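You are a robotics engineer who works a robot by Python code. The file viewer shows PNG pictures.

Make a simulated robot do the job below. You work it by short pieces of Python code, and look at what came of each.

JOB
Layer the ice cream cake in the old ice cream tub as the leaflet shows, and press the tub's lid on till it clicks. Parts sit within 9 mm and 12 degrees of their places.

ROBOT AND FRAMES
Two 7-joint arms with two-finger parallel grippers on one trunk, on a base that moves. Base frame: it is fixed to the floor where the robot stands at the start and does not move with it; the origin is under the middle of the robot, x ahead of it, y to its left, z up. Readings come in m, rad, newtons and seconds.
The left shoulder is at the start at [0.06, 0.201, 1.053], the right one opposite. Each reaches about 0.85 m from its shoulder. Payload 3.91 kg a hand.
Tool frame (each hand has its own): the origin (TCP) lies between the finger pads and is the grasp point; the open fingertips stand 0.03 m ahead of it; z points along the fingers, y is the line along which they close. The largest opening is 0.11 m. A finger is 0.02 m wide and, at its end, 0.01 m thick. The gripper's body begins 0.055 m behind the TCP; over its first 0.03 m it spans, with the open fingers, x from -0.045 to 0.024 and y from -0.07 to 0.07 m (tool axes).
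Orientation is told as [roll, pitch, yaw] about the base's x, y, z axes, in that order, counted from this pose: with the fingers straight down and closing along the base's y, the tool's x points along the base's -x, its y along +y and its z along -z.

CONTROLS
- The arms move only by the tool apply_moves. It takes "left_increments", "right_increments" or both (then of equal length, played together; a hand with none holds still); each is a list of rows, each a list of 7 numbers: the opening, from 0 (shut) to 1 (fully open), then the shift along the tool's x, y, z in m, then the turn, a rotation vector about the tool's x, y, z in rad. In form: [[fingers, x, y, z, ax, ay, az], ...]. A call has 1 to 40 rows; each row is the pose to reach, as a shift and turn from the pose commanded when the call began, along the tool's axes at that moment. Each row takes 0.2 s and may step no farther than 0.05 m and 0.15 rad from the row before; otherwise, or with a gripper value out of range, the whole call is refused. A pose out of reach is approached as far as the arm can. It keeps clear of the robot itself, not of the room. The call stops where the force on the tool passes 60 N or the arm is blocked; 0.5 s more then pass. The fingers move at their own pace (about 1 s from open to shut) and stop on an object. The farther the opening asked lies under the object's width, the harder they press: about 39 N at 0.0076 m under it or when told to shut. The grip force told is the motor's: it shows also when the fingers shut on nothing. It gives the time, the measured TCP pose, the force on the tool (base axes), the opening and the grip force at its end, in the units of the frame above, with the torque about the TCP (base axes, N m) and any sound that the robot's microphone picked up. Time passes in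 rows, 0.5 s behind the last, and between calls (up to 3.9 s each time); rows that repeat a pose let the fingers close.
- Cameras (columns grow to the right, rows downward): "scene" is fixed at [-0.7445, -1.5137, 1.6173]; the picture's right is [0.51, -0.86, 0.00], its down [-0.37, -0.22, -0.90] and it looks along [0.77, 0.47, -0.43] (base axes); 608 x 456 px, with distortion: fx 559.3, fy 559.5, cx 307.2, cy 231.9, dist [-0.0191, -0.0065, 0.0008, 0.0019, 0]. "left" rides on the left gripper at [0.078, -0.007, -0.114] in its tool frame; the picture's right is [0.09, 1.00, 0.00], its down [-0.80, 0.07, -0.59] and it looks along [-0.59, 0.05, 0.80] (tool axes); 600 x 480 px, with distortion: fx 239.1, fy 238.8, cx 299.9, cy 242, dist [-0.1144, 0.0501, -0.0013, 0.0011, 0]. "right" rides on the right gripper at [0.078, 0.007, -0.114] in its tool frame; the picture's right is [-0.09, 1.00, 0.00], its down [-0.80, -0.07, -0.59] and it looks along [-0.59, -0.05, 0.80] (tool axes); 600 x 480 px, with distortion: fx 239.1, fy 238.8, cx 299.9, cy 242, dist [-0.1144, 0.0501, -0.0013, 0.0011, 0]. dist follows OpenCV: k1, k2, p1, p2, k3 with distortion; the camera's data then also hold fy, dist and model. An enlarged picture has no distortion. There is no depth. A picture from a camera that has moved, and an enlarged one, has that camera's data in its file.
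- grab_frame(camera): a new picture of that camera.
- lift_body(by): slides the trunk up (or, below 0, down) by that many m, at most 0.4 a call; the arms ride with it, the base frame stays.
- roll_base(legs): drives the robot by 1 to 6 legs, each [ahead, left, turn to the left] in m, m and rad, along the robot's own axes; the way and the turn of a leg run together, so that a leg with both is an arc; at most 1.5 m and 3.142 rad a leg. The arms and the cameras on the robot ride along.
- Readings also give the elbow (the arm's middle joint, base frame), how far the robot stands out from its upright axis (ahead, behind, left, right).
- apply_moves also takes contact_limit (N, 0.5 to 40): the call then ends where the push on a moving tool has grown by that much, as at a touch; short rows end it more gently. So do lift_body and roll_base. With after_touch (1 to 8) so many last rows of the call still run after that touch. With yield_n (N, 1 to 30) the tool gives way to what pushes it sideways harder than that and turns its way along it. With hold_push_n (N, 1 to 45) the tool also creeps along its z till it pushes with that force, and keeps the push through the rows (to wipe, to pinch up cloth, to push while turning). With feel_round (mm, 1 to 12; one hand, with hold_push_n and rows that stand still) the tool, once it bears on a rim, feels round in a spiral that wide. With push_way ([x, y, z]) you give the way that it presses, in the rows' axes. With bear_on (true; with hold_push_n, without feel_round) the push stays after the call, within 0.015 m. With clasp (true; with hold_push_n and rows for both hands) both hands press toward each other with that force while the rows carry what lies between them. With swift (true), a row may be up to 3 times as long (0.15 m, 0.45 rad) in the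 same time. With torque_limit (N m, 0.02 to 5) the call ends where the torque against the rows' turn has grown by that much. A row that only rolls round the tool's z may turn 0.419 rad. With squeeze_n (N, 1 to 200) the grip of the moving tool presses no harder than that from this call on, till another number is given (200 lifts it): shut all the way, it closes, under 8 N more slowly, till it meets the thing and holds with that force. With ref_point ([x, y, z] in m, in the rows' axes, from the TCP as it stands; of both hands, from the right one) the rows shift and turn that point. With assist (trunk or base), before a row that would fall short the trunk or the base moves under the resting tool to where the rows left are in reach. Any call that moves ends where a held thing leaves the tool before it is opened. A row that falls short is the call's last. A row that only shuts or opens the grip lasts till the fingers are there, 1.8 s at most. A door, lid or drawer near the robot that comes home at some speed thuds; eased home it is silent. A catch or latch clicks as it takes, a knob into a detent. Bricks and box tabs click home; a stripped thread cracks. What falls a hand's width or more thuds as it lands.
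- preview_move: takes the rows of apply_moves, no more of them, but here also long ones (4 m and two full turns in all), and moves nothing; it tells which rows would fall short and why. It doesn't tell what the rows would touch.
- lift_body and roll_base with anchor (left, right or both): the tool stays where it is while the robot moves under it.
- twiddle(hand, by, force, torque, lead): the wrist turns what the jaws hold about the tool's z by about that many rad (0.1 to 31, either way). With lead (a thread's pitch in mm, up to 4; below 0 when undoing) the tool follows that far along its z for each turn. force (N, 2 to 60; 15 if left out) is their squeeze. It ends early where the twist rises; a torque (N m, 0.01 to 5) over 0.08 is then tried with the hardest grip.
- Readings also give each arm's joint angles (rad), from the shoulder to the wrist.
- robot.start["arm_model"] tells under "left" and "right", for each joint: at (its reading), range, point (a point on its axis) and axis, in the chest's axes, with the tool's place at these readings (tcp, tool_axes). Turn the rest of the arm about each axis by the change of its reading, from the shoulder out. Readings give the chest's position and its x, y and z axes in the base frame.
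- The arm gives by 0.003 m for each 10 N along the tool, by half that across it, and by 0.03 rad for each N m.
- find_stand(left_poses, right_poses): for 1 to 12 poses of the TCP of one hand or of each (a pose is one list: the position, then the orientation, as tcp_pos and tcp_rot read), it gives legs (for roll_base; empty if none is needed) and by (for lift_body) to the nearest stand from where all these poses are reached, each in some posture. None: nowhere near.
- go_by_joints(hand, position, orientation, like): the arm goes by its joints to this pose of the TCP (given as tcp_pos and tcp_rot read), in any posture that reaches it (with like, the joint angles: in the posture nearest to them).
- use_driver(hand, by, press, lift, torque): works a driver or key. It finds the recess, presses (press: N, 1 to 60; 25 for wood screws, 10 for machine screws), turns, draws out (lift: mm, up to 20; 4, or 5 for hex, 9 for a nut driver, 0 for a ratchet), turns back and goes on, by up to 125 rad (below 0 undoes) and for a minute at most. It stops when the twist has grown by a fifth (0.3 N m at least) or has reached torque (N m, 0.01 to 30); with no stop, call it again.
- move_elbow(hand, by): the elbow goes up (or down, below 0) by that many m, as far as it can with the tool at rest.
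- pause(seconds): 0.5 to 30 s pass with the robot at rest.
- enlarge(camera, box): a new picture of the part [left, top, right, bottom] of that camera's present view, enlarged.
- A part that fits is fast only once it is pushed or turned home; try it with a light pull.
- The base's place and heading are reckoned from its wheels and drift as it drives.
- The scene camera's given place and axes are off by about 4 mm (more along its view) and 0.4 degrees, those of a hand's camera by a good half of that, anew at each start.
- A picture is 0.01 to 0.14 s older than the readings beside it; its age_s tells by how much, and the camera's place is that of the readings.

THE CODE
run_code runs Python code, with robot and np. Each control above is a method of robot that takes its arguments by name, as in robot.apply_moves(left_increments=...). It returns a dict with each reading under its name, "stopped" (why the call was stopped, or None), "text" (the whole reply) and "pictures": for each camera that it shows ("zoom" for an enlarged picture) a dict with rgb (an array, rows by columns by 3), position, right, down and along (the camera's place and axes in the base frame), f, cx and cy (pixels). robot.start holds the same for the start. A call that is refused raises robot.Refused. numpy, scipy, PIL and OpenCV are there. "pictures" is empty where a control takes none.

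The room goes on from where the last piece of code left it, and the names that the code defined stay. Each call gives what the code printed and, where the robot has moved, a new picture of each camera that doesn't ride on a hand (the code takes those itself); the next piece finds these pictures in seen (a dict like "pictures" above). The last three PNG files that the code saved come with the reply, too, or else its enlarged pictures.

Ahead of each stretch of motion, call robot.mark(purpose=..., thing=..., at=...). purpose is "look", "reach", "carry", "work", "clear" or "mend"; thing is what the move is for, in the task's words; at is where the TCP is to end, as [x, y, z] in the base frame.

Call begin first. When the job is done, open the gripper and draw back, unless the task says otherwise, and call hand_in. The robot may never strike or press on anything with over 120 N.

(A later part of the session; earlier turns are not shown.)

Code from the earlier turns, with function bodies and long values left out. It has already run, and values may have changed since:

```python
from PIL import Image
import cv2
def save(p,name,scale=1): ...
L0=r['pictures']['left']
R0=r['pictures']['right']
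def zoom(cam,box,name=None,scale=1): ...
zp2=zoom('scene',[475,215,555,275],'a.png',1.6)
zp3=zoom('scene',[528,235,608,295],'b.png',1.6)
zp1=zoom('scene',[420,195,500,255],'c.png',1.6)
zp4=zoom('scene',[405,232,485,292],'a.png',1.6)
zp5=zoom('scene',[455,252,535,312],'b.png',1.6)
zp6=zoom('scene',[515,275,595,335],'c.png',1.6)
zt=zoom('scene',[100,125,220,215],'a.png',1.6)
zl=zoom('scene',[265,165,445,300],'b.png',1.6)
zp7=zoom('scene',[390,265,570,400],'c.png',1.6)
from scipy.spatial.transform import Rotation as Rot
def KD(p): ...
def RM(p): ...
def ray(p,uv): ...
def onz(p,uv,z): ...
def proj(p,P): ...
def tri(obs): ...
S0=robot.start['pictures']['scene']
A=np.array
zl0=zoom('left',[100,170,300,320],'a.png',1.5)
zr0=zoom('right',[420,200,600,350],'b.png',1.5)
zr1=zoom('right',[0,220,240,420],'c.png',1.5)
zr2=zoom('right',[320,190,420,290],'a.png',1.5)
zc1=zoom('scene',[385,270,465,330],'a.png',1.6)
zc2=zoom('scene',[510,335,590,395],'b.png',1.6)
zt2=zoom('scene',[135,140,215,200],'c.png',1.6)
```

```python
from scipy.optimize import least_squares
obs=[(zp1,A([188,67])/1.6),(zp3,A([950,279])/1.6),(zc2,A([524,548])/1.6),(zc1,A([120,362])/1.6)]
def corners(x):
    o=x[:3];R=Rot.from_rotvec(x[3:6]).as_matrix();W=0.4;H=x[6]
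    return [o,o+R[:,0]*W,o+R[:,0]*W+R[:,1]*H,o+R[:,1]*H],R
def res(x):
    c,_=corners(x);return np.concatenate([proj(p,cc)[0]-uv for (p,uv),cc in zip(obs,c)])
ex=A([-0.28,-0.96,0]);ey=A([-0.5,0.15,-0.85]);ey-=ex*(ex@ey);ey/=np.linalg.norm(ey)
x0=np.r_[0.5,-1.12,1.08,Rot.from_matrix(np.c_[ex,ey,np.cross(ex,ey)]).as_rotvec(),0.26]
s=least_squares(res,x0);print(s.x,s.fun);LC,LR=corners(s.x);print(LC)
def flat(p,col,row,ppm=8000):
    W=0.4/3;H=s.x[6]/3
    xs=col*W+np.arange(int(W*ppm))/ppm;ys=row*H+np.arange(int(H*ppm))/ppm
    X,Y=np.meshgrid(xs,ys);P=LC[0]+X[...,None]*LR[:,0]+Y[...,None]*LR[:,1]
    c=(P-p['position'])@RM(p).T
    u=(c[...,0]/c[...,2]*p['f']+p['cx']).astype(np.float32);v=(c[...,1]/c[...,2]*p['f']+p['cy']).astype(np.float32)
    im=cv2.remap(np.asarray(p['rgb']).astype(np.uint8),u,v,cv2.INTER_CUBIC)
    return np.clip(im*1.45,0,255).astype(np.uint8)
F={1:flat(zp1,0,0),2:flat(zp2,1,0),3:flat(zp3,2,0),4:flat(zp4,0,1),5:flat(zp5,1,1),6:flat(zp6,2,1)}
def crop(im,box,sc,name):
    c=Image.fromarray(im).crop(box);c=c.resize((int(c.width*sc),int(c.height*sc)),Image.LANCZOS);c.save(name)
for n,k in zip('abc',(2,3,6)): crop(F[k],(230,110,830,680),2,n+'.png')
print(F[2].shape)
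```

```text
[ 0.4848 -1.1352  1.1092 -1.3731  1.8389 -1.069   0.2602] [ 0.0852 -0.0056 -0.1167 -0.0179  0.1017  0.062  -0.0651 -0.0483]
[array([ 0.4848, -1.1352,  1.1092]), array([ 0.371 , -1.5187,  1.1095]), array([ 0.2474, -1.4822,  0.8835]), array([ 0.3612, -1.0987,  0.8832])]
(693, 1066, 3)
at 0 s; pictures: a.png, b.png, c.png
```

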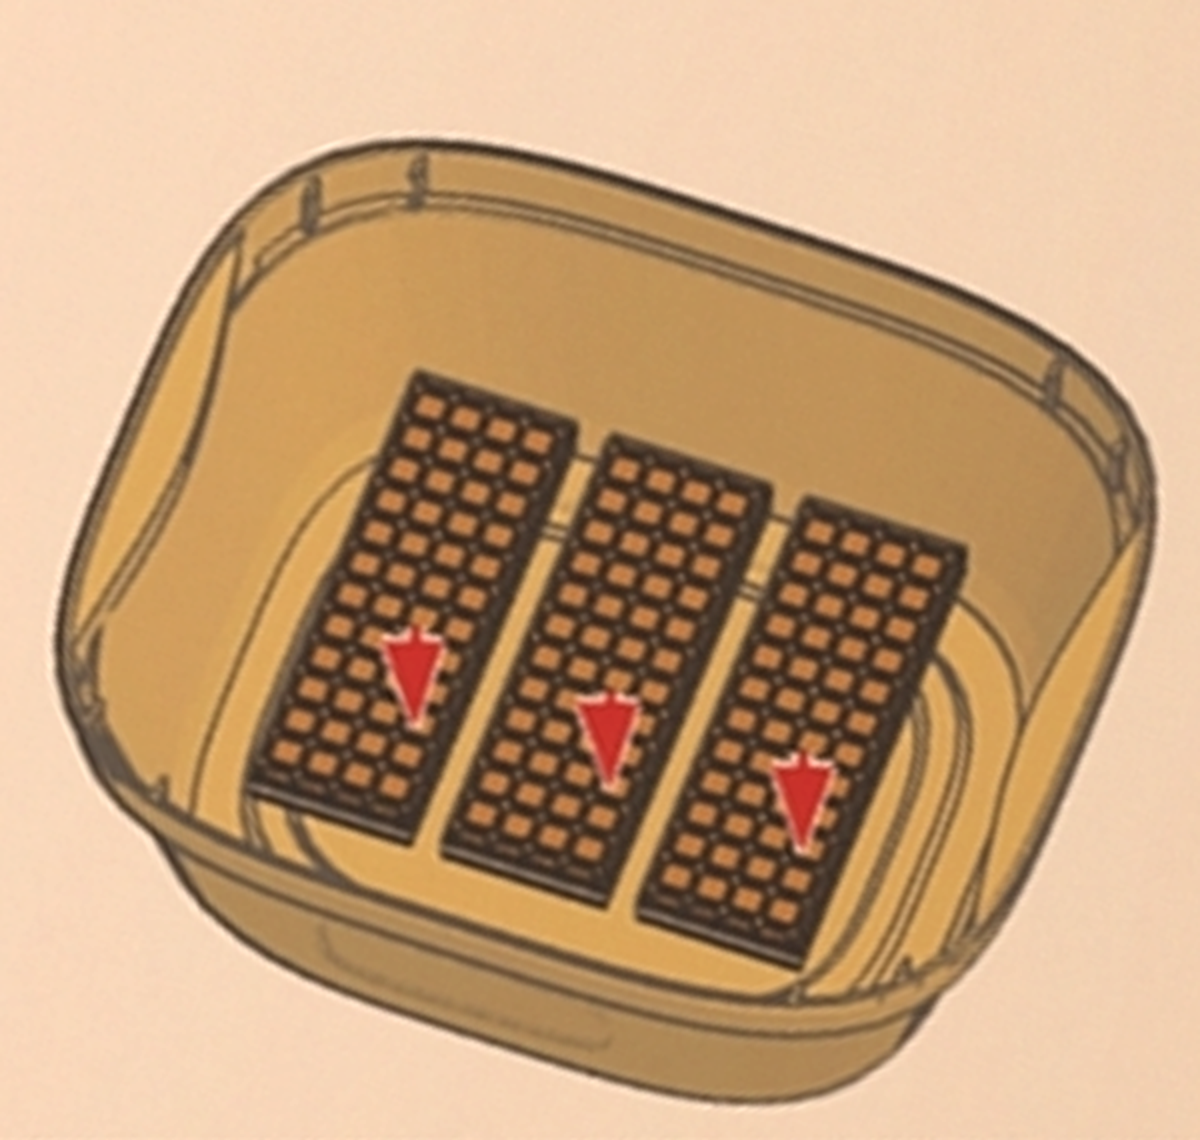

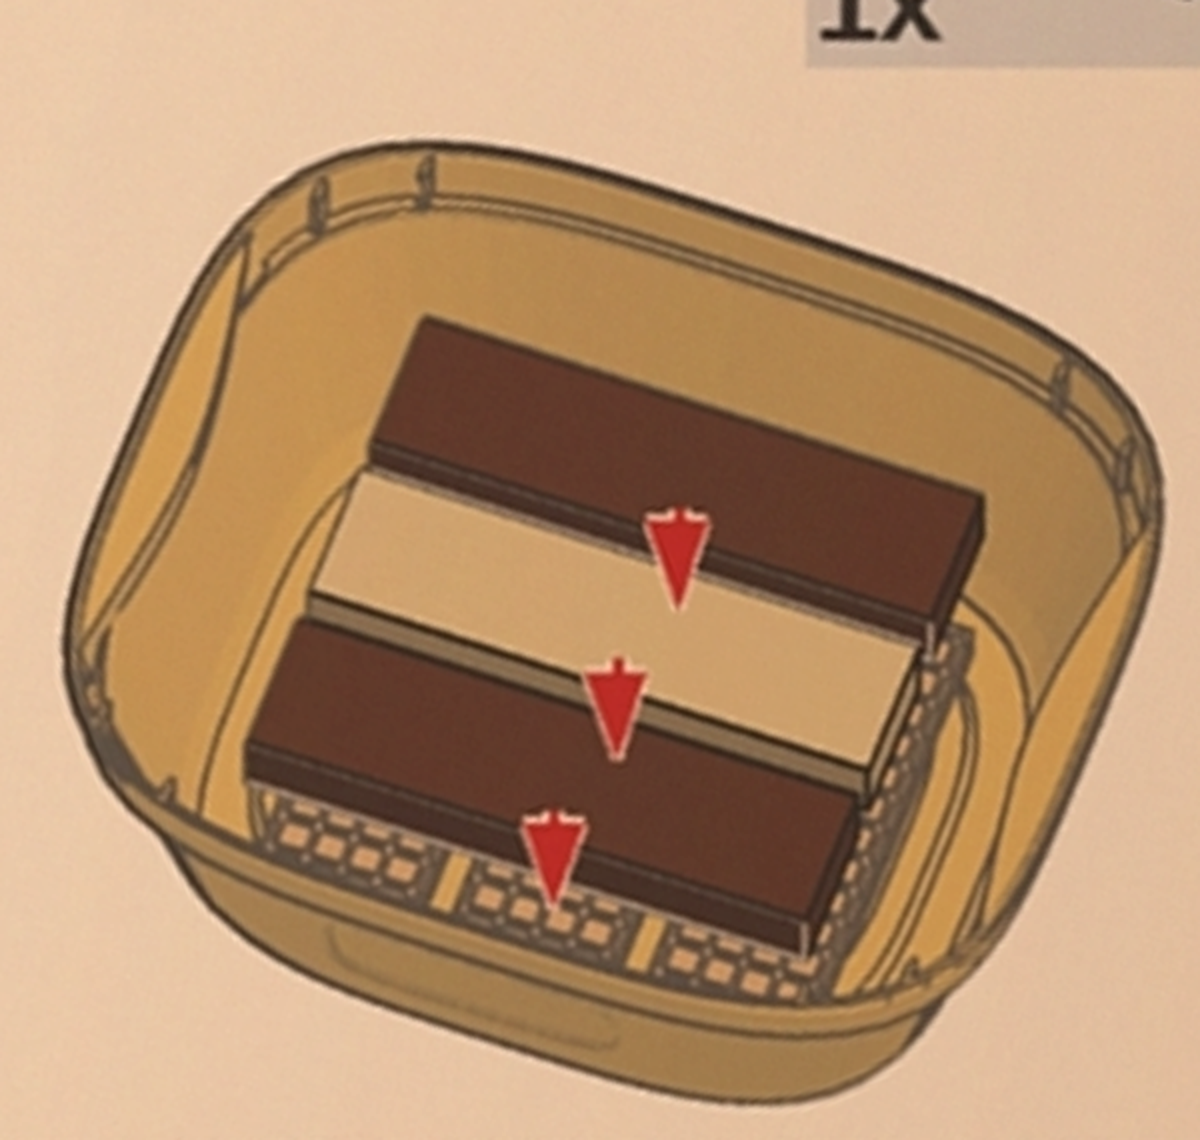

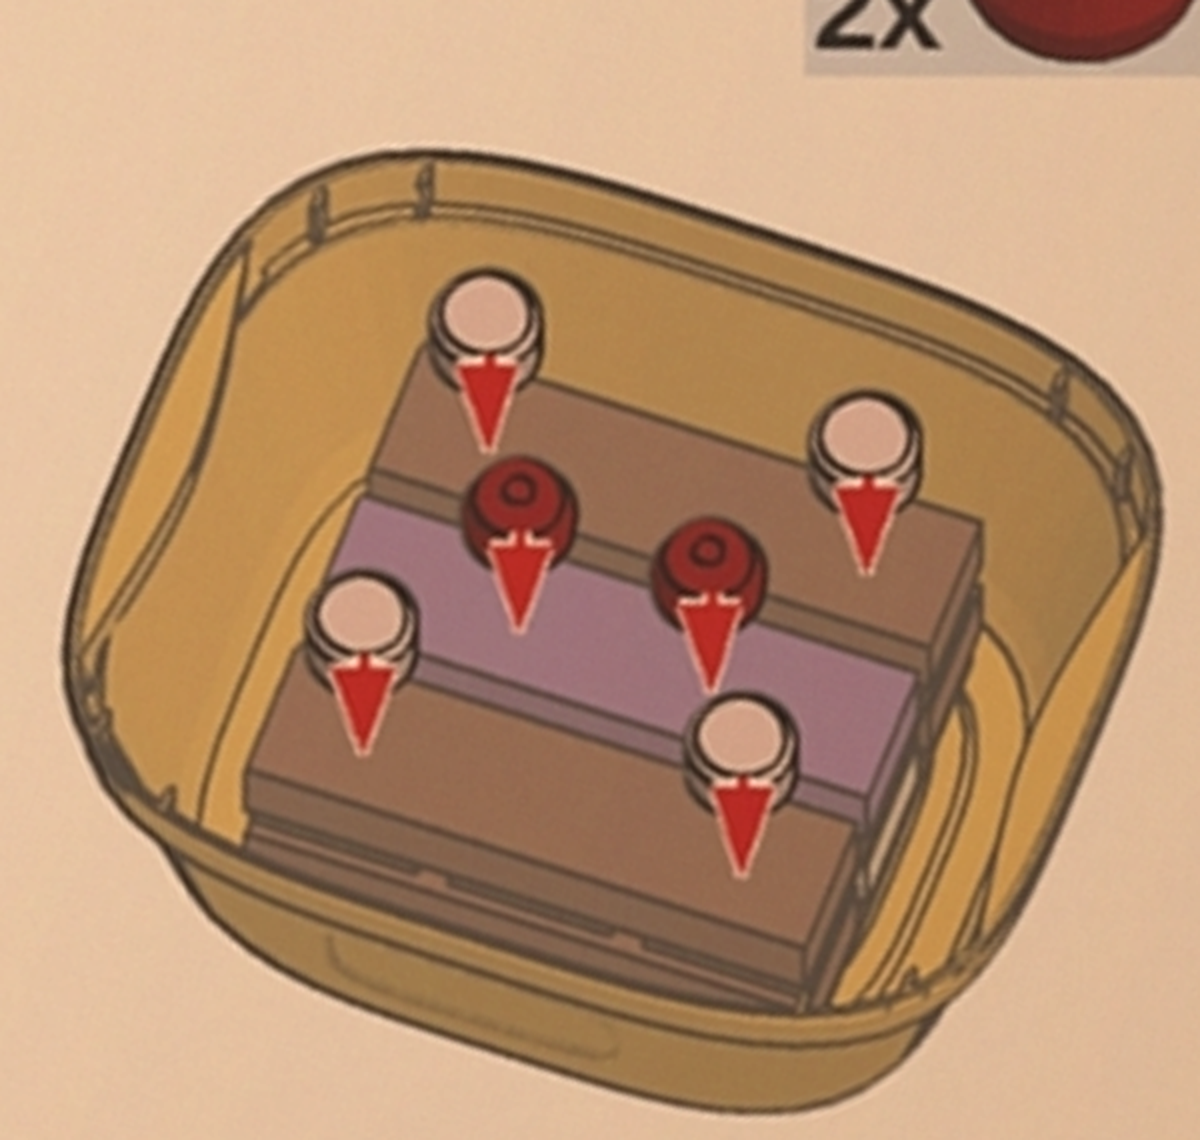

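```python
ZC=0.862
d=lambda a,b:round(float(np.linalg.norm(a-b)),4)
P=[onz(zt2,A(u)/1.6,ZC+0.006+0.016) for u in [(304,366),(349,389),(666,311),(622,289)]];print('cream',P,d(P[0],P[1]),d(P[1],P[2]),d(P[2],P[3]),d(P[3],P[0]))
P=[onz(zt2,A(u)/1.6,ZC+0.006+0.008) for u in [(43,508),(95,541),(374,472),(319,442)]];print('wafer',P,d(P[0],P[1]),d(P[1],P[2]),d(P[2],P[3]),d(P[3],P[0]))
zlid=zoom('scene',[275,205,357,265],'a.png',2)
ztub=zoom('scene',[370,185,450,245],'b.png',2)
Image.fromarray(np.hstack([F[1][110:680,230:830],F[4][110:680,230:830],F[5][110:680,230:830]])).save('c.png')
```

```text
cream [array([0.7725, 0.0862, 0.884 ]), array([0.7632, 0.057 , 0.884 ]), array([0.8775, 0.0218, 0.884 ]), array([0.8875, 0.0506, 0.884 ])] 0.0307 0.1195 0.0305 0.1204
wafer [array([0.6459, 0.0759, 0.876 ]), array([0.633 , 0.0397, 0.876 ]), array([0.7245, 0.0097, 0.876 ]), array([0.7363, 0.0453, 0.876 ])] 0.0385 0.0963 0.0375 0.0955
at 0 s; pictures: a.png, b.png, c.png
```

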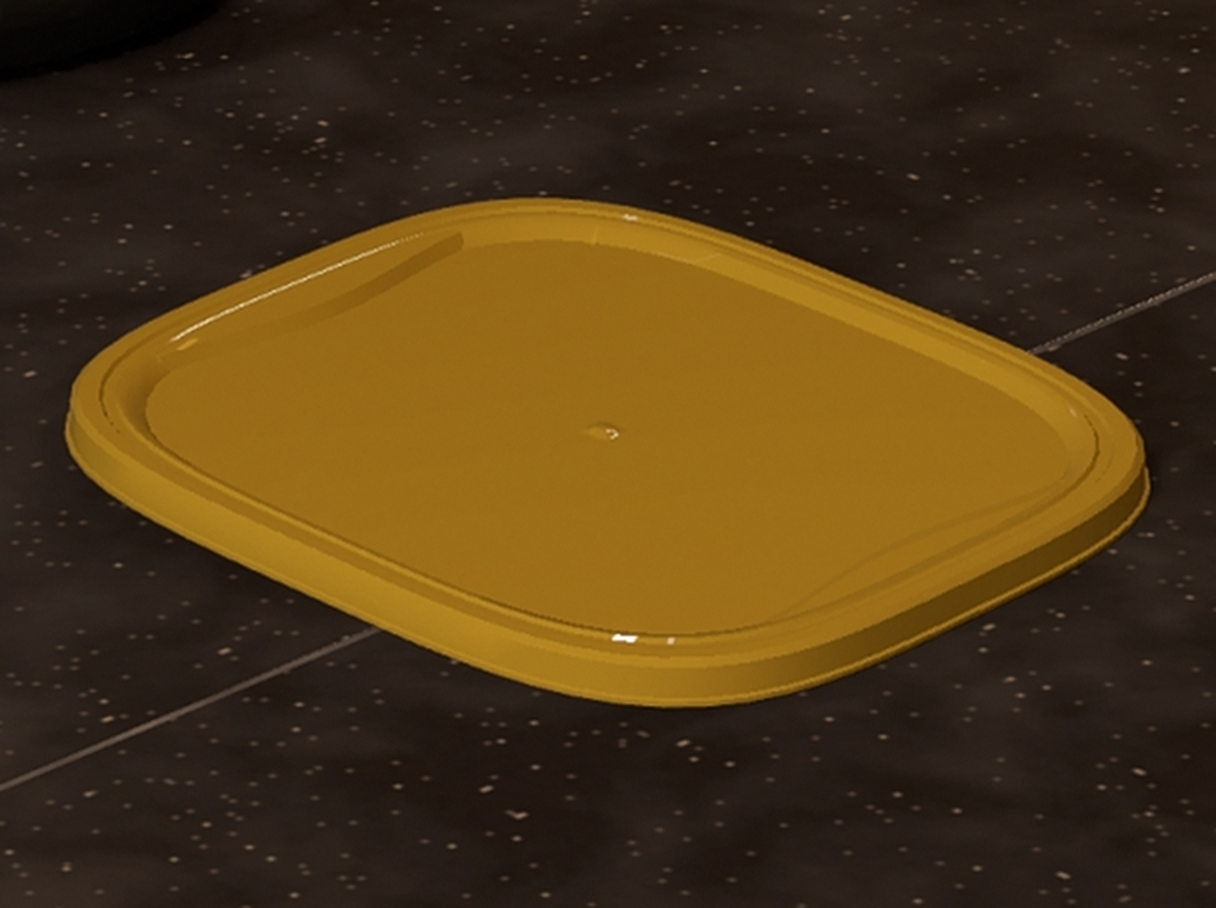

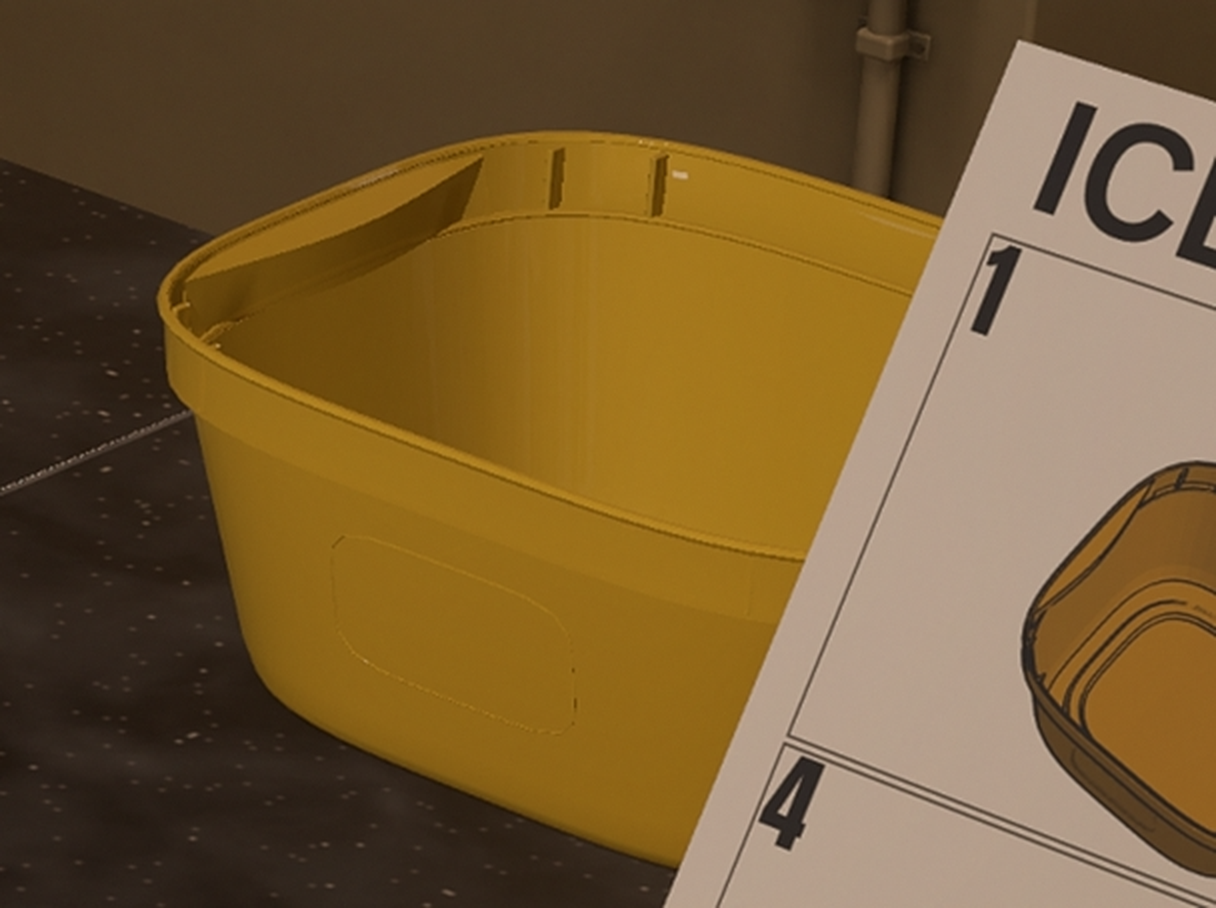

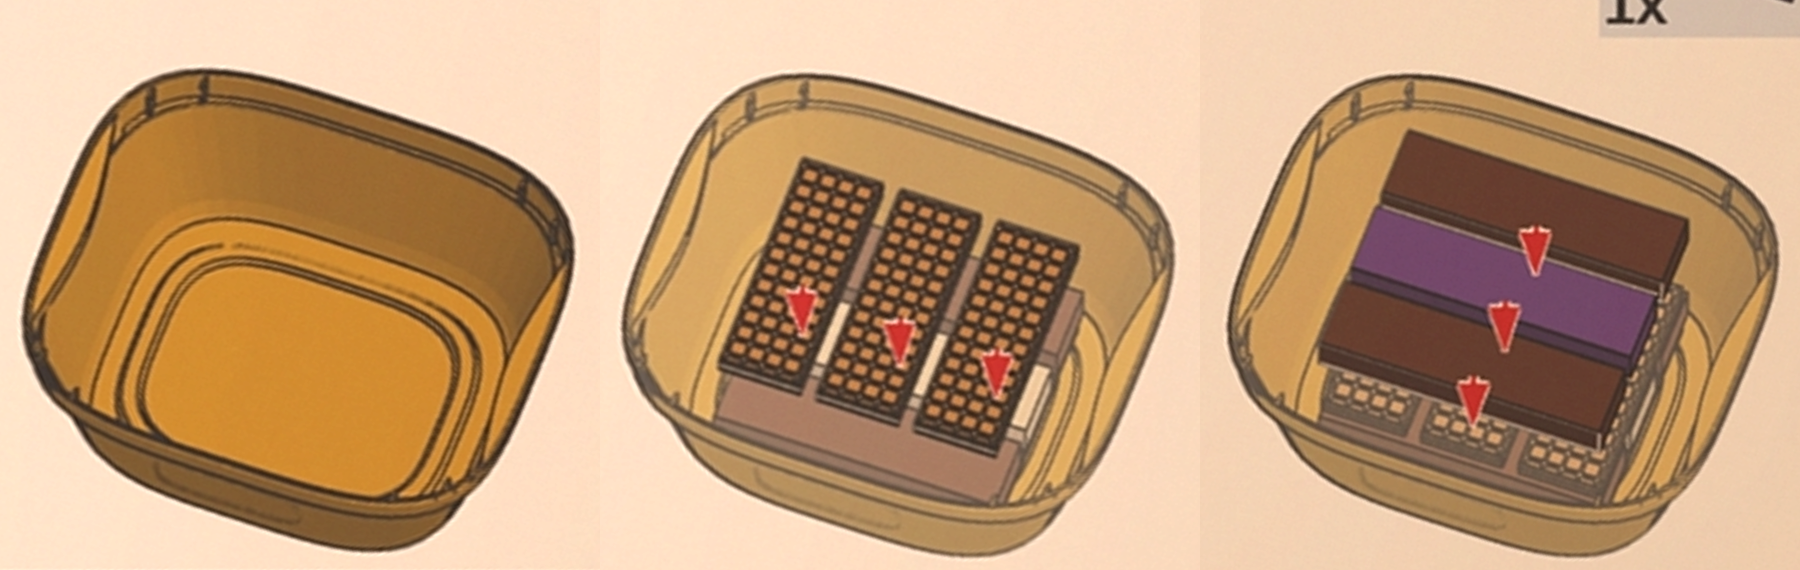

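```python
zp9=zoom('scene',[490,318,570,378])
F[9]=flat(zp9,2,2)
crop(F[9],(130,60,930,690),1.4,'a.png')
# counter frame
TH=np.arctan2(-(LC[0]-LC[1])[0],(LC[0]-LC[1])[1]);print('leaflet heading',TH)
e=[onz(zt,A([440,633])/1.6,ZC),onz(zp7,A([303,562])/1.6,ZC)];print(e,np.arctan2(-(e[0]-e[1])[0],(e[0]-e[1])[1]))
TH=-0.272
V=A([np.cos(TH),np.sin(TH),0]);U=A([-np.sin(TH),np.cos(TH),0]);O=A([0.523,-0.116,0]);Z=A([0,0,1.])
def W(v,u,z): return O+V*v+U*u+Z*z
def C(P): P=A(P);return np.stack([(P-O)@V,(P-O)@U,P[...,2]],-1)
def ortho(p,z,v0,v1,u0,u1,ppm,grid=0.1,gain=1.0):
    us=u1-np.arange(int((u1-u0)*ppm))/ppm;vs=v1-np.arange(int((v1-v0)*ppm))/ppm
    UU,VV=np.meshgrid(us,vs);P=O+VV[...,None]*V+UU[...,None]*U+Z*z
    c=(P-p['position'])@RM(p).T;K,D=KD(p)
    x=c[...,0]/c[...,2];y=c[...,1]/c[...,2];r2=x*x+y*y;k=1+D[0]*r2+D[1]*r2*r2
    xd=x*k+2*D[2]*x*y+D[3]*(r2+2*x*x);yd=y*k+D[2]*(r2+2*y*y)+2*D[3]*x*y
    u=(xd*K[0,0]+K[0,2]).astype(np.float32);v=(yd*K[1,1]+K[1,2]).astype(np.float32);u[c[...,2]<=0]=-10
    im=cv2.remap(np.asarray(p['rgb']).astype(np.uint8),u,v,cv2.INTER_CUBIC);im=np.clip(im*gain,0,255).astype(np.uint8)
    if grid:
        for a in np.arange(np.ceil(u0/grid),u1/grid):
            X=int(round((u1-a*grid)*ppm));cv2.putText(im,'%.2f'%(a*grid),(X+2,12),0,0.4,(0,255,0),1)
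            for b in np.arange(np.ceil(v0/grid),v1/grid):
                Y=int(round((v1-b*grid)*ppm));cv2.drawMarker(im,(X,Y),(0,255,0),0,7,1)
        for b in np.arange(np.ceil(v0/grid),v1/grid):
            cv2.putText(im,'%.2f'%(b*grid),(2,int((v1-b*grid)*ppm)-2),0,0.4,(0,255,0),1)
    return im
Image.fromarray(ortho(S0,ZC,-0.1,0.85,-1.1,0.7,800,gain=1.6)).save('b.png')
zmid=zoom('scene',[150,55,330,240],'c.png',2)
print(C([0,0,0]))
```

```text
leaflet heading -0.28843981724929546
[array([ 0.5441, -0.1062,  0.862 ]), array([ 0.1974, -1.2843,  0.862 ])] -0.2861788216083429
[-0.5349 -0.0288  0.    ]
at 0 s; pictures: a.png, b.png, c.png
```

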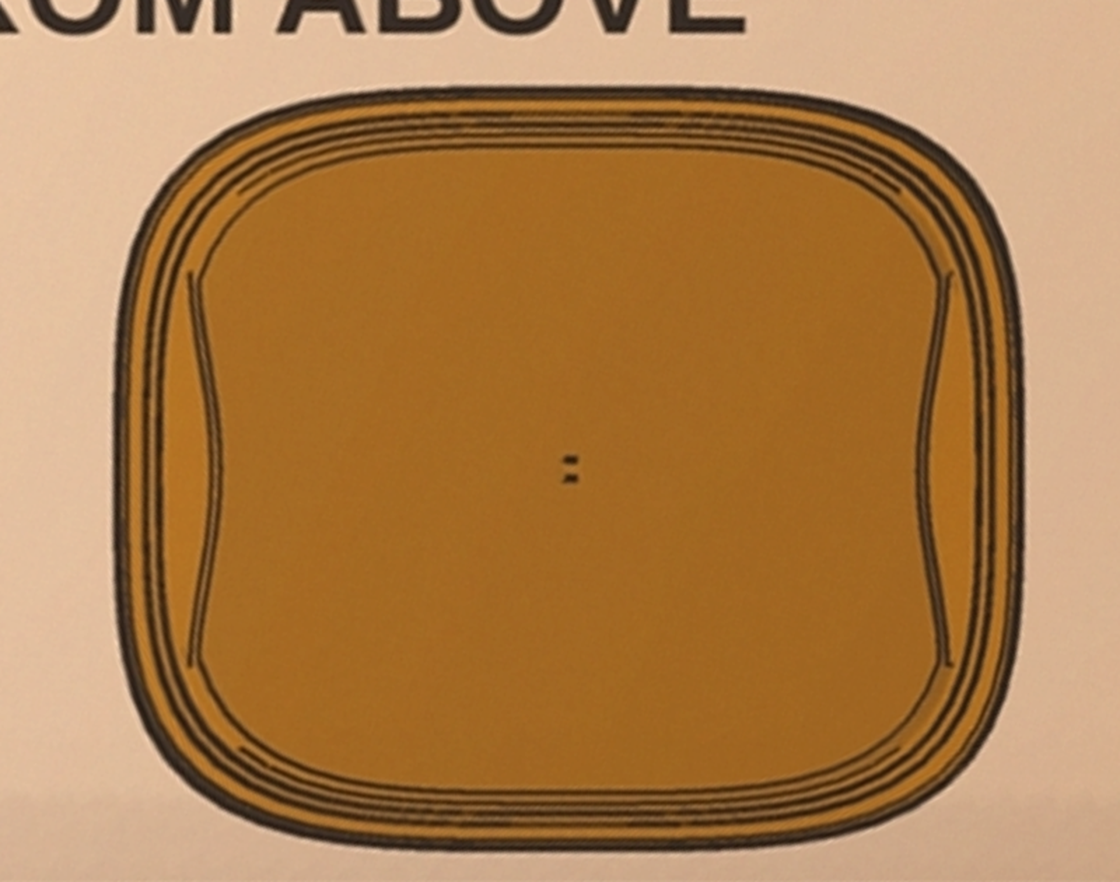

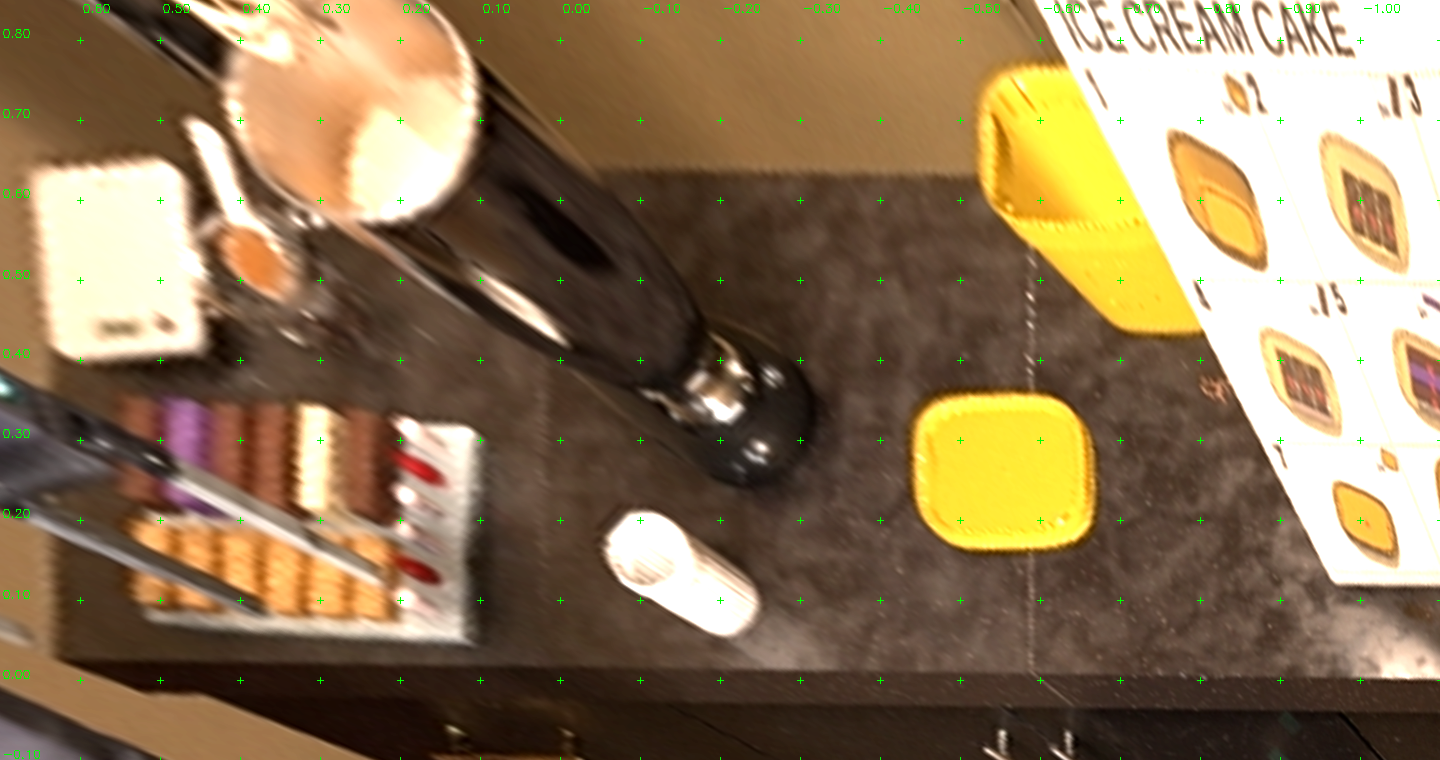

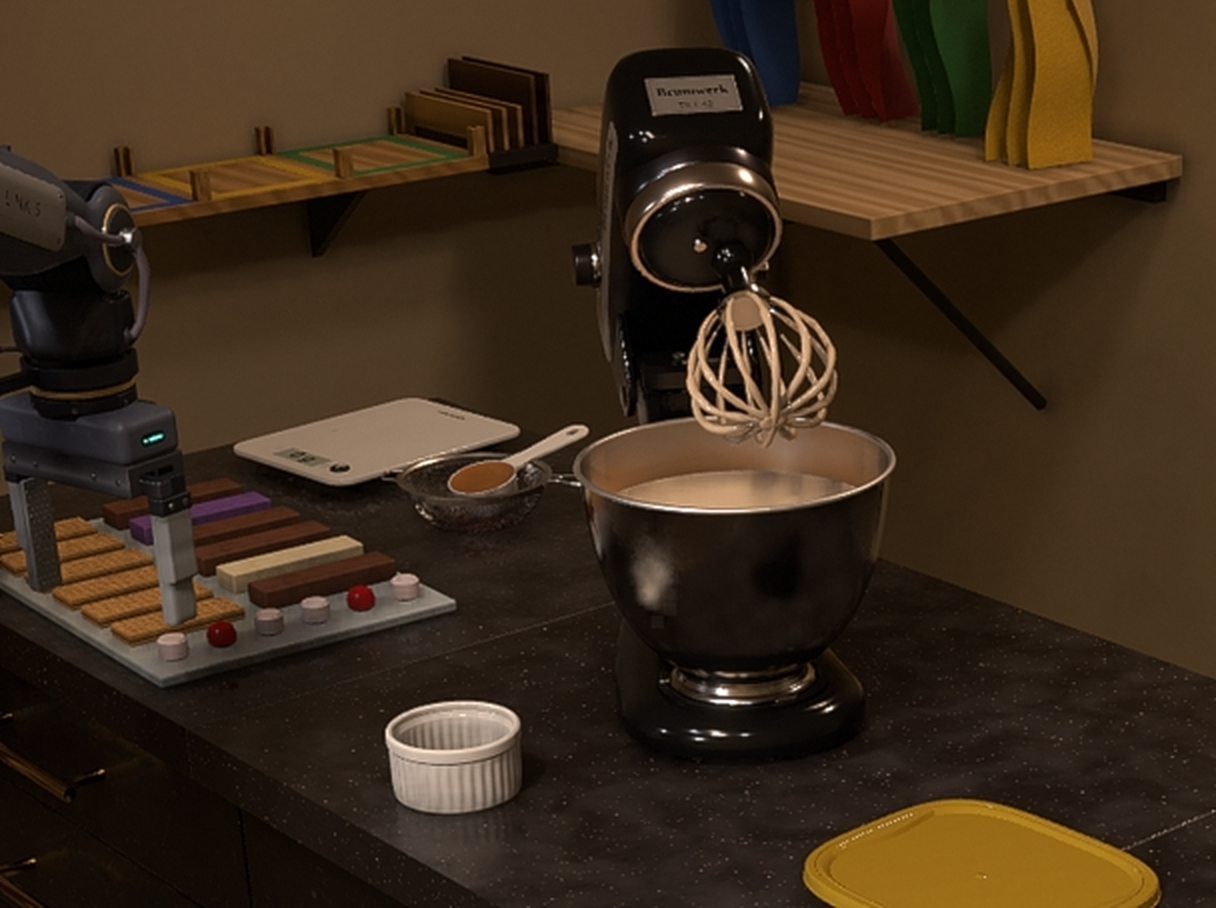

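```python
def sup(a,b,n,t):
    c,s_=np.cos(t),np.sin(t);r=(np.abs(c/a)**n+np.abs(s_/b)**n)**(-1/n);return np.c_[r*c,r*s_]
def supres(q,a,b,n):
    r=np.linalg.norm(q,axis=1);k=(np.abs(q[:,0]/a)**n+np.abs(q[:,1]/b)**n)**(1/n);return r*(1-1/k)
def loc(P,c,yaw):
    # x along the long axis (left), y into the counter
    d_=A(P)[...,:2]-c[:2];return np.stack([d_@A([-np.sin(yaw),np.cos(yaw)]),d_@A([np.cos(yaw),np.sin(yaw)])],-1)
lb=A([(66,435),(120,500),(250,572),(380,630),(540,689),(680,707),(830,682),(1000,607),(1110,545),(1150,485)])/2
lt=A([(72,390),(150,325),(300,253),(450,206),(550,197),(700,224),(900,297),(1030,352),(1130,420)])/2
def res(x):
    c=x[:2];yaw,a,b,n=x[2:6];h=0.011
    r1=supres(loc([onz(zlid,u,ZC) for u in lb],c,yaw),a,b,n)
    r2=supres(loc([onz(zlid,u,ZC+h) for u in lt],c,yaw),a-0.002,b-0.002,n)
    return np.r_[r1,r2]*1000
sl=least_squares(res,[0.62,-0.72,TH,0.11,0.09,4]);print('lid',sl.x,sl.fun.round(1),C([*sl.x[:2],0]))
tr=A([(158,295),(200,248),(300,200),(450,148),(560,130),(700,148),(850,185),(940,216),(190,342),(300,402),(450,463),(600,520),(700,548),(800,560)])/2
tb=A([(275,698),(330,738),(450,792),(560,832),(670,868)])/2
for h in (0.085,0.09,0.095,0.1):
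    def res(x):
        c=x[:2];yaw,a,b,ins=x[2:6]
        return np.r_[supres(loc([onz(ztub,u,ZC+h) for u in tr],c,yaw),a,b,sl.x[5]),supres(loc([onz(ztub,u,ZC+0.002) for u in tb],c,yaw),a-ins,b-ins,sl.x[5])]*1000
    st=least_squares(res,[0.8,-0.99,TH,0.1,0.083,0.015]);print('tub',h,st.x,st.fun.round(1),C([*st.x[:2],0]))
for z in (0.1,0.2,0.25,0.3):
    print(z,[onz(R0,A(u)/1.5,z)[:2] for u in [(423,5),(440,52),(480,69),(600,53),(660,5)]],[onz(L0,A(u)/1.5,z)[:2] for u in [(290,3),(335,38),(450,52),(507,3)]])
    print('   ',[onz(S0,u,z)[:2] for u in [(5,387),(50,364),(70,366),(118,390),(125,410),(100,440)]])
zb=zoom('scene',[0,220,300,456],'a.png',1.6)
zg=zoom('scene',[80,100,200,190],'b.png',2)
print(robot.find_stand(right_poses=[[*W(0.42,-0.77,0.95),0,0,TH+np.pi/2]])['text'])
print(robot.find_stand(right_poses=[[*W(0.5,-0.77,0.9),0,0,TH]])['text'])
print(robot.find_stand(left_poses=[[*W(0.42,-0.77,0.95),0,0,TH-np.pi/2]])['text'])
```

```text
lid [ 0.6137 -0.7289 -0.2375  0.1043  0.0884  3.7165] [ 0.1 -1.1  0.5  0.3  0.2 -0.5  0.   0.4 -0.2  0.4  0.9 -1.8  1.   0.1  0.4 -0.1  0.2 -0.4 -0.3] [ 0.252 -0.566  0.   ]
tub 0.085 [ 0.7945 -0.9826 -0.3014  0.1024  0.0885  0.0228] [-1.9 -1.   1.1  1.   1.8 -1.7  0.4  0.  -2.  -0.2  0.6  1.5  1.4 -0.6 -0.5  1.2  1.5 -0.6 -1.4] [ 0.4943 -0.7618  0.    ]
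tub 0.09 [ 0.7833 -0.9864 -0.288   0.102   0.0877  0.0302] [-2.2 -1.3  0.5 -0.1  1.2 -1.4  0.7  0.  -2.4 -0.3  1.1  2.4  2.3 -0.   4.2  0.9 -0.  -1.9 -3.4] [ 0.4845 -0.7685  0.    ]
tub 0.095 [ 0.7722 -0.9902 -0.2895  0.103   0.0862  0.0361] [-2.8 -3.1 -1.5 -1.9  0.1 -1.3  1.2  0.6 -1.5  1.1  2.3  3.6  3.3  0.3 10.5  1.9 -2.  -4.  -6.9] [ 0.4749 -0.7752  0.    ]
tub 0.1 [ 0.76   -1.0016 -0.2726  0.1127  0.0842  0.0405] [ -2.7  -5.3  -4.6  -5.3  -1.1  -0.4   1.8   0.7   0.5   3.5   5.    6.4   4.6  -2.5  16.9   4.1  -4.9  -6.2 -10. ] [ 0.4662 -0.7894  0.    ]
0.1 [array([ 0.118 , -0.2409]), array([ 0.1991, -0.2118]), array([ 0.2387, -0.1208]), array([0.2322, 0.1583]), array([0.1684, 0.273 ])] [array([ 0.1822, -0.2364]), array([ 0.2287, -0.145 ]), array([0.2319, 0.1193]), array([0.1405, 0.2363])]
    [array([0.1259, 0.4292]), array([0.3143, 0.3986]), array([0.3503, 0.3143]), array([0.3528, 0.025 ]), array([ 0.2887, -0.0841]), array([ 0.1363, -0.1221])]
0.2 [array([ 0.1368, -0.2368]), array([ 0.2102, -0.2105]), array([ 0.2462, -0.128 ]), array([0.2402, 0.1246]), array([0.1824, 0.2285])] [array([ 0.1979, -0.2018]), array([ 0.2399, -0.1191]), array([0.2429, 0.1203]), array([0.1601, 0.2262])]
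    [array([0.0685, 0.3011]), array([0.2445, 0.2726]), array([0.2782, 0.1938]), array([ 0.2805, -0.0764]), array([ 0.2206, -0.1783]), array([ 0.0782, -0.2139])]
0.25 [array([ 0.1463, -0.2348]), array([ 0.2158, -0.2098]), array([ 0.2499, -0.1317]), array([0.2442, 0.1078]), array([0.1895, 0.2062])] [array([ 0.2057, -0.1845]), array([ 0.2455, -0.1061]), array([0.2483, 0.1208]), array([0.1698, 0.2212])]
    [array([0.0398, 0.2371]), array([0.2096, 0.2095]), array([0.2421, 0.1336]), array([ 0.2443, -0.1271]), array([ 0.1866, -0.2254]), array([ 0.0492, -0.2597])]
0.3 [array([ 0.1557, -0.2328]), array([ 0.2214, -0.2091]), array([ 0.2536, -0.1353]), array([0.2482, 0.0909]), array([0.1965, 0.1839])] [array([ 0.2135, -0.1672]), array([ 0.2512, -0.0931]), array([0.2538, 0.1213]), array([0.1796, 0.2162])]
    [array([0.0111, 0.1731]), array([0.1747, 0.1465]), array([0.206 , 0.0734]), array([ 0.2082, -0.1778]), array([ 0.1525, -0.2726]), array([ 0.0202, -0.3056])]
legs: [[0.075, -0.6, 0.0], [0.0, 0.0, 0.262]]
by: 0.0
legs: [[1.2, -1.05, 0.0], [0.0, 0.0, -0.262]]
by: 0.0
legs: [[0.075, -0.6, 0.0], [0.0, 0.0, -1.571]]
by: 0.0
at 0 s; pictures: scene, a.png, b.png
```

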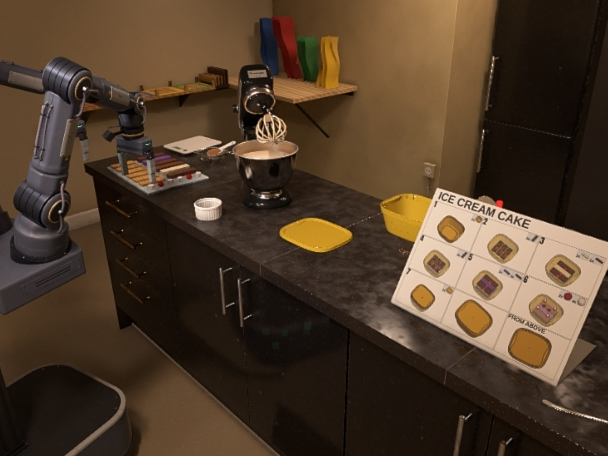

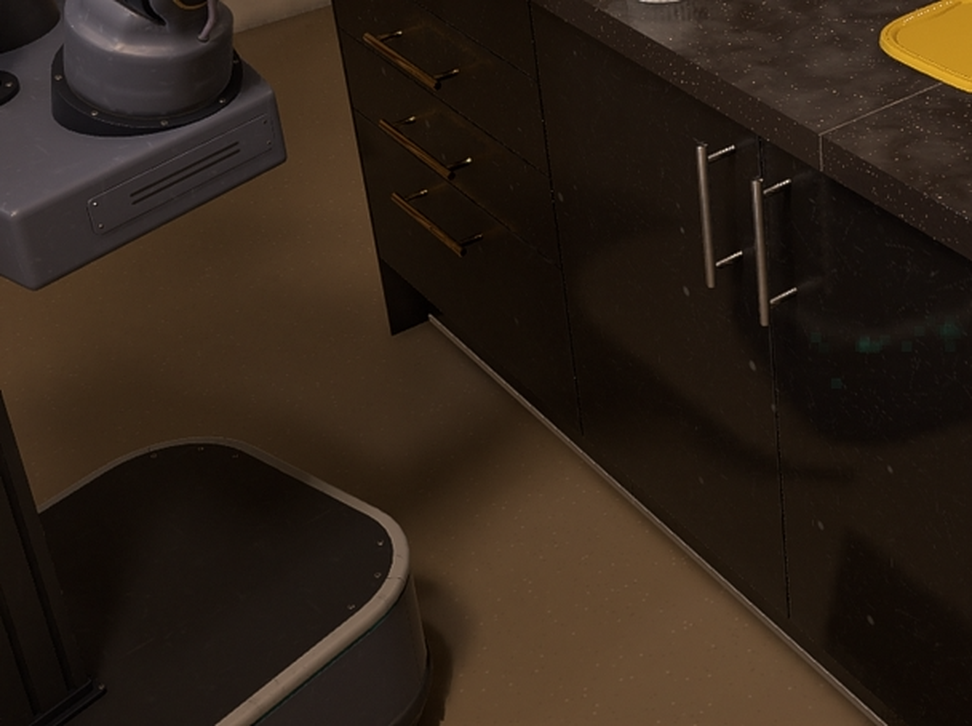

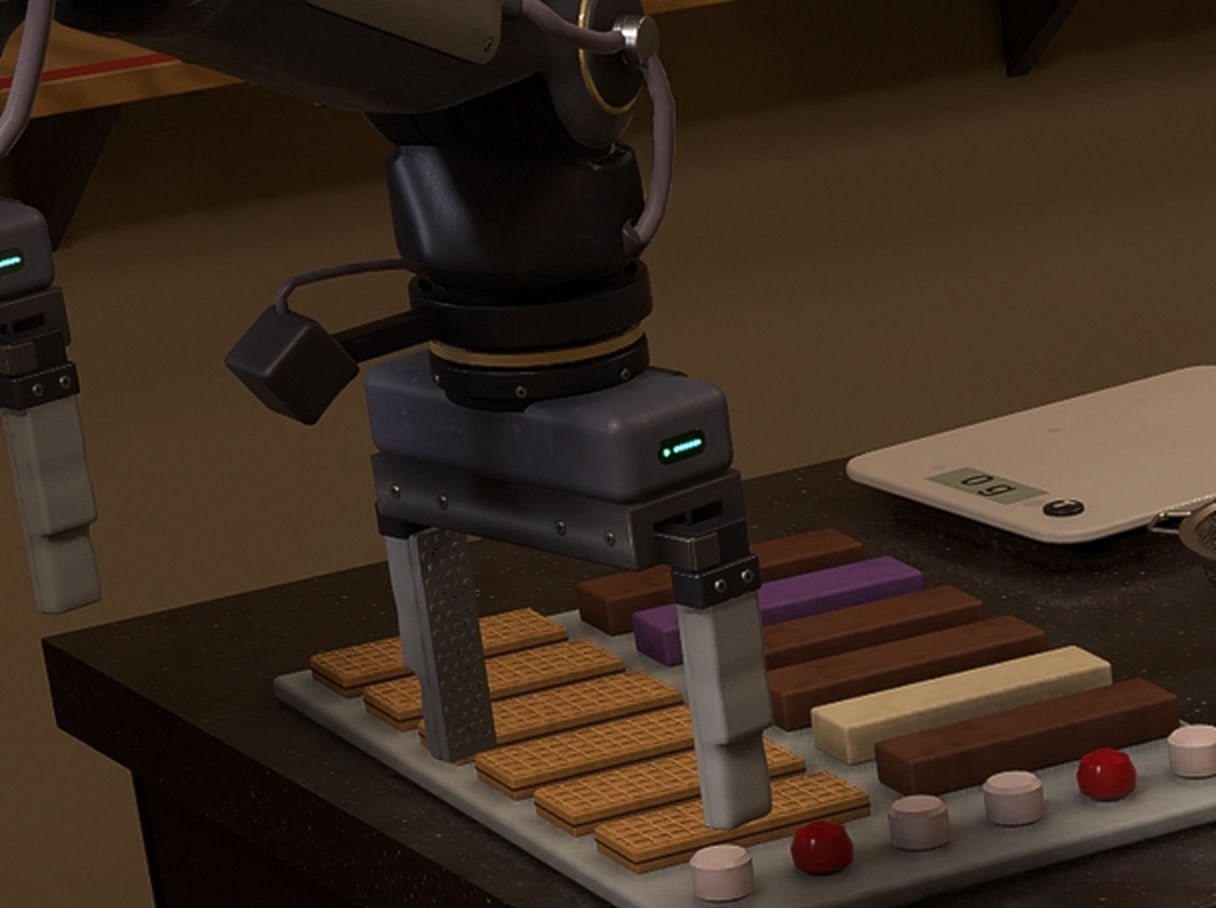

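```python
R0T=np.diag([-1.,1,-1])
def RT(rpy): return Rot.from_euler('xyz',rpy).as_matrix()@R0T
def RPY(R): return Rot.from_matrix(R@R0T).as_euler('xyz')
ST=dict(robot.start)
def pose(h,st=None):
    st=st or ST; return A(st[h+'_tcp_pos'],float),RT(st[h+'_tcp_rot'])
pR,RR=pose('right');pL,RL=pose('left')
kn=[(zg,A([447,761])/2,pR+RR@A([0.01,0.055,0.03])),(zg,A([495,747])/2,pR+RR@A([-0.01,0.055,0.03])),(zg,A([704,824])/2,pR+RR@A([0.01,-0.055,0.03])),(zg,A([38,611])/2,pL+RL@A([0.01,-0.055,0.03])),(zt,A([440,633])/1.6,A([0.523,-0.1162,0.8618]))]
for p,uv,P in kn: print((proj(p,P)[0]-uv)/p['f'])
def fixs(p,rv):
    q=dict(p);M=RM(p)@Rot.from_rotvec(rv).as_matrix().T;q['right'],q['down'],q['along']=M;return q
def res(x):
    r=[(proj(fixs(p,x),P)[0]-uv)/p['f']*2000 for p,uv,P in kn]
    r.append([tri([(fixs(zl,x),A([275,369])/1.6),(zr1,A([116,248])/1.5)])[0][2]*0]);r.append(x*200)
    return np.concatenate(r)
sr=least_squares(res,np.zeros(3));print(sr.x,sr.fun);SRV=sr.x
fs=lambda p:fixs(p,SRV)
print('lid centre',tri([(fs(zl),A([275,369])/1.6),(zr1,A([116,248])/1.5)]))
print('waf1 near-right',tri([(fs(zt),A([346,479])/1.6),(zl0,A([530,425])/1.5)]))
print('waf6 near-right',tri([(fs(zt),A([113,340])/1.6),(zr0,A([742,448])/1.5)]))
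e=[onz(fs(zt),A([440,633])/1.6,ZC),onz(fs(zp7),A([303,562])/1.6,ZC)];print(C(A(e)),np.arctan2(-(e[0]-e[1])[0],(e[0]-e[1])[1]))
for z in (1.02,1.05,1.08): print('bowl',z,C(A([onz(fs(zmid),A(u)/2,z) for u in [(574,462),(896,462),(735,514),(735,462)]]))[:,:2].tolist())
print('foot',C(onz(fs(zmid),A([742,680])/2,ZC+0.04)),'ramekin',C(onz(fs(zmid),A([457,785])/2,ZC)),C(onz(fs(zmid),A([394,785])/2,ZC)))
print('cab bottom',[C(onz(fs(zb),A(u)/1.6,0.0)) for u in [(392,334),(430,320),(880,722)]])
print('leaflet',C(onz(fs(zc1),A([78,395])/1.6,ZC)),C(A(LC)))
print('tray',C(A([onz(fs(zt),A(u)/1.6,ZC+0.005) for u in [(57,342),(400,550),(879,424)]])))
for h in (0.075,0.08,0.085):
    def res(x):
        c=x[:2];yaw,a,b,ins=x[2:6]
        return np.r_[supres(loc([onz(fs(ztub),u,ZC+h) for u in tr],c,yaw),a,b,3.9),supres(loc([onz(fs(ztub),u,ZC+0.002) for u in tb],c,yaw),a-ins,b-ins,3.9)]*1000
    st=least_squares(res,[0.8,-0.99,TH,0.1,0.083,0.015]);print('tub',h,st.x,st.fun.round(1),C([*st.x[:2],0]))
```

```text
[-0.0026  0.0064]
[-0.0025  0.0056]
[-0.0035  0.0063]
[-0.0033  0.0056]
[-0.0041  0.0046]
[-0.0017  0.0058  0.0027] [ 1.1663  1.3234  1.23   -0.2209 -0.7058  1.2322 -0.0594 -0.0993 -1.7747 -2.1657  0.     -0.338   1.1528  0.5333]
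lid centre (array([ 0.5941, -0.735 ,  0.8685]), [0.0018, 0.0018])
waf1 near-right (array([0.6009, 0.0159, 0.8801]), [0.0002, 0.0002])
waf6 near-right (array([0.6877, 0.2701, 0.8765]), [0.0, 0.0])
[[-0.0017 -0.0067  0.862 ]
 [-0.0113 -1.2166  0.862 ]] -0.27994052192699764
bowl 1.02 [[0.2813457379638334, -0.09978459547907995], [0.451773562505762, -0.26185528375031125], [0.2902198539970383, -0.27373079549831764], [0.3665857462706841, -0.18084475599962926]]
bowl 1.05 [[0.22475393307176025, -0.17949600929720458], [0.3866218467878763, -0.333426532411669], [0.23318233760153956, -0.34470558450382366], [0.3057126752657606, -0.2564848408111969]]
bowl 1.08 [[0.16816212817968718, -0.25920742311532946], [0.3214701310699906, -0.404997781073027], [0.17614482120604086, -0.41568037350932985], [0.24483960426083734, -0.3321249256227649]]
foot [ 0.2827 -0.2843  0.902 ] ramekin [ 0.0819 -0.2211  0.862 ] [ 0.0508 -0.1915  0.862 ]
cab bottom [array([0.0325, 0.5937, 0.    ]), array([0.0955, 0.5873, 0.    ]), array([ 0.0914, -0.5405,  0.    ])]
leaflet [ 0.1046 -0.9785  0.862 ] [[ 0.237  -0.992   1.1092]
 [ 0.2304 -1.3919  1.1095]
 [ 0.1016 -1.39    0.8835]
 [ 0.1081 -0.99    0.8832]]
tray [[0.0444 0.4599 0.867 ]
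 [0.0285 0.0815 0.867 ]
 [0.2792 0.0704 0.867 ]]
tub 0.075 [ 0.7896 -0.9778 -0.3235  0.1     0.0869  0.0063] [-1.8 -1.3  1.3  1.5  0.9 -2.8  0.7  1.2 -0.9  0.9  0.7  0.5  0.2 -0.5 -3.3  1.8  2.1 -0.2 -0.1] [ 0.4883 -0.7585  0.    ]
tub 0.08 [ 0.7784 -0.9819 -0.3122  0.0993  0.0864  0.0152] [-1.8 -0.8  1.5  1.2  0.9 -2.6  0.8  1.  -1.4  0.5  0.7  0.8  0.5 -0.5 -2.4  1.7  2.1 -0.2 -0.7] [ 0.4786 -0.7655  0.    ]
tub 0.085 [ 0.7672 -0.986  -0.2932  0.0987  0.0861  0.0235] [-1.8 -0.3  1.6  0.7  0.6 -2.1  0.9  0.7 -2.2 -0.2  0.7  1.4  1.2 -0.4 -0.1  1.2  1.4 -0.7 -1.7] [ 0.469  -0.7725  0.    ]
at 0 s; pictures: none, as the robot has not moved
```

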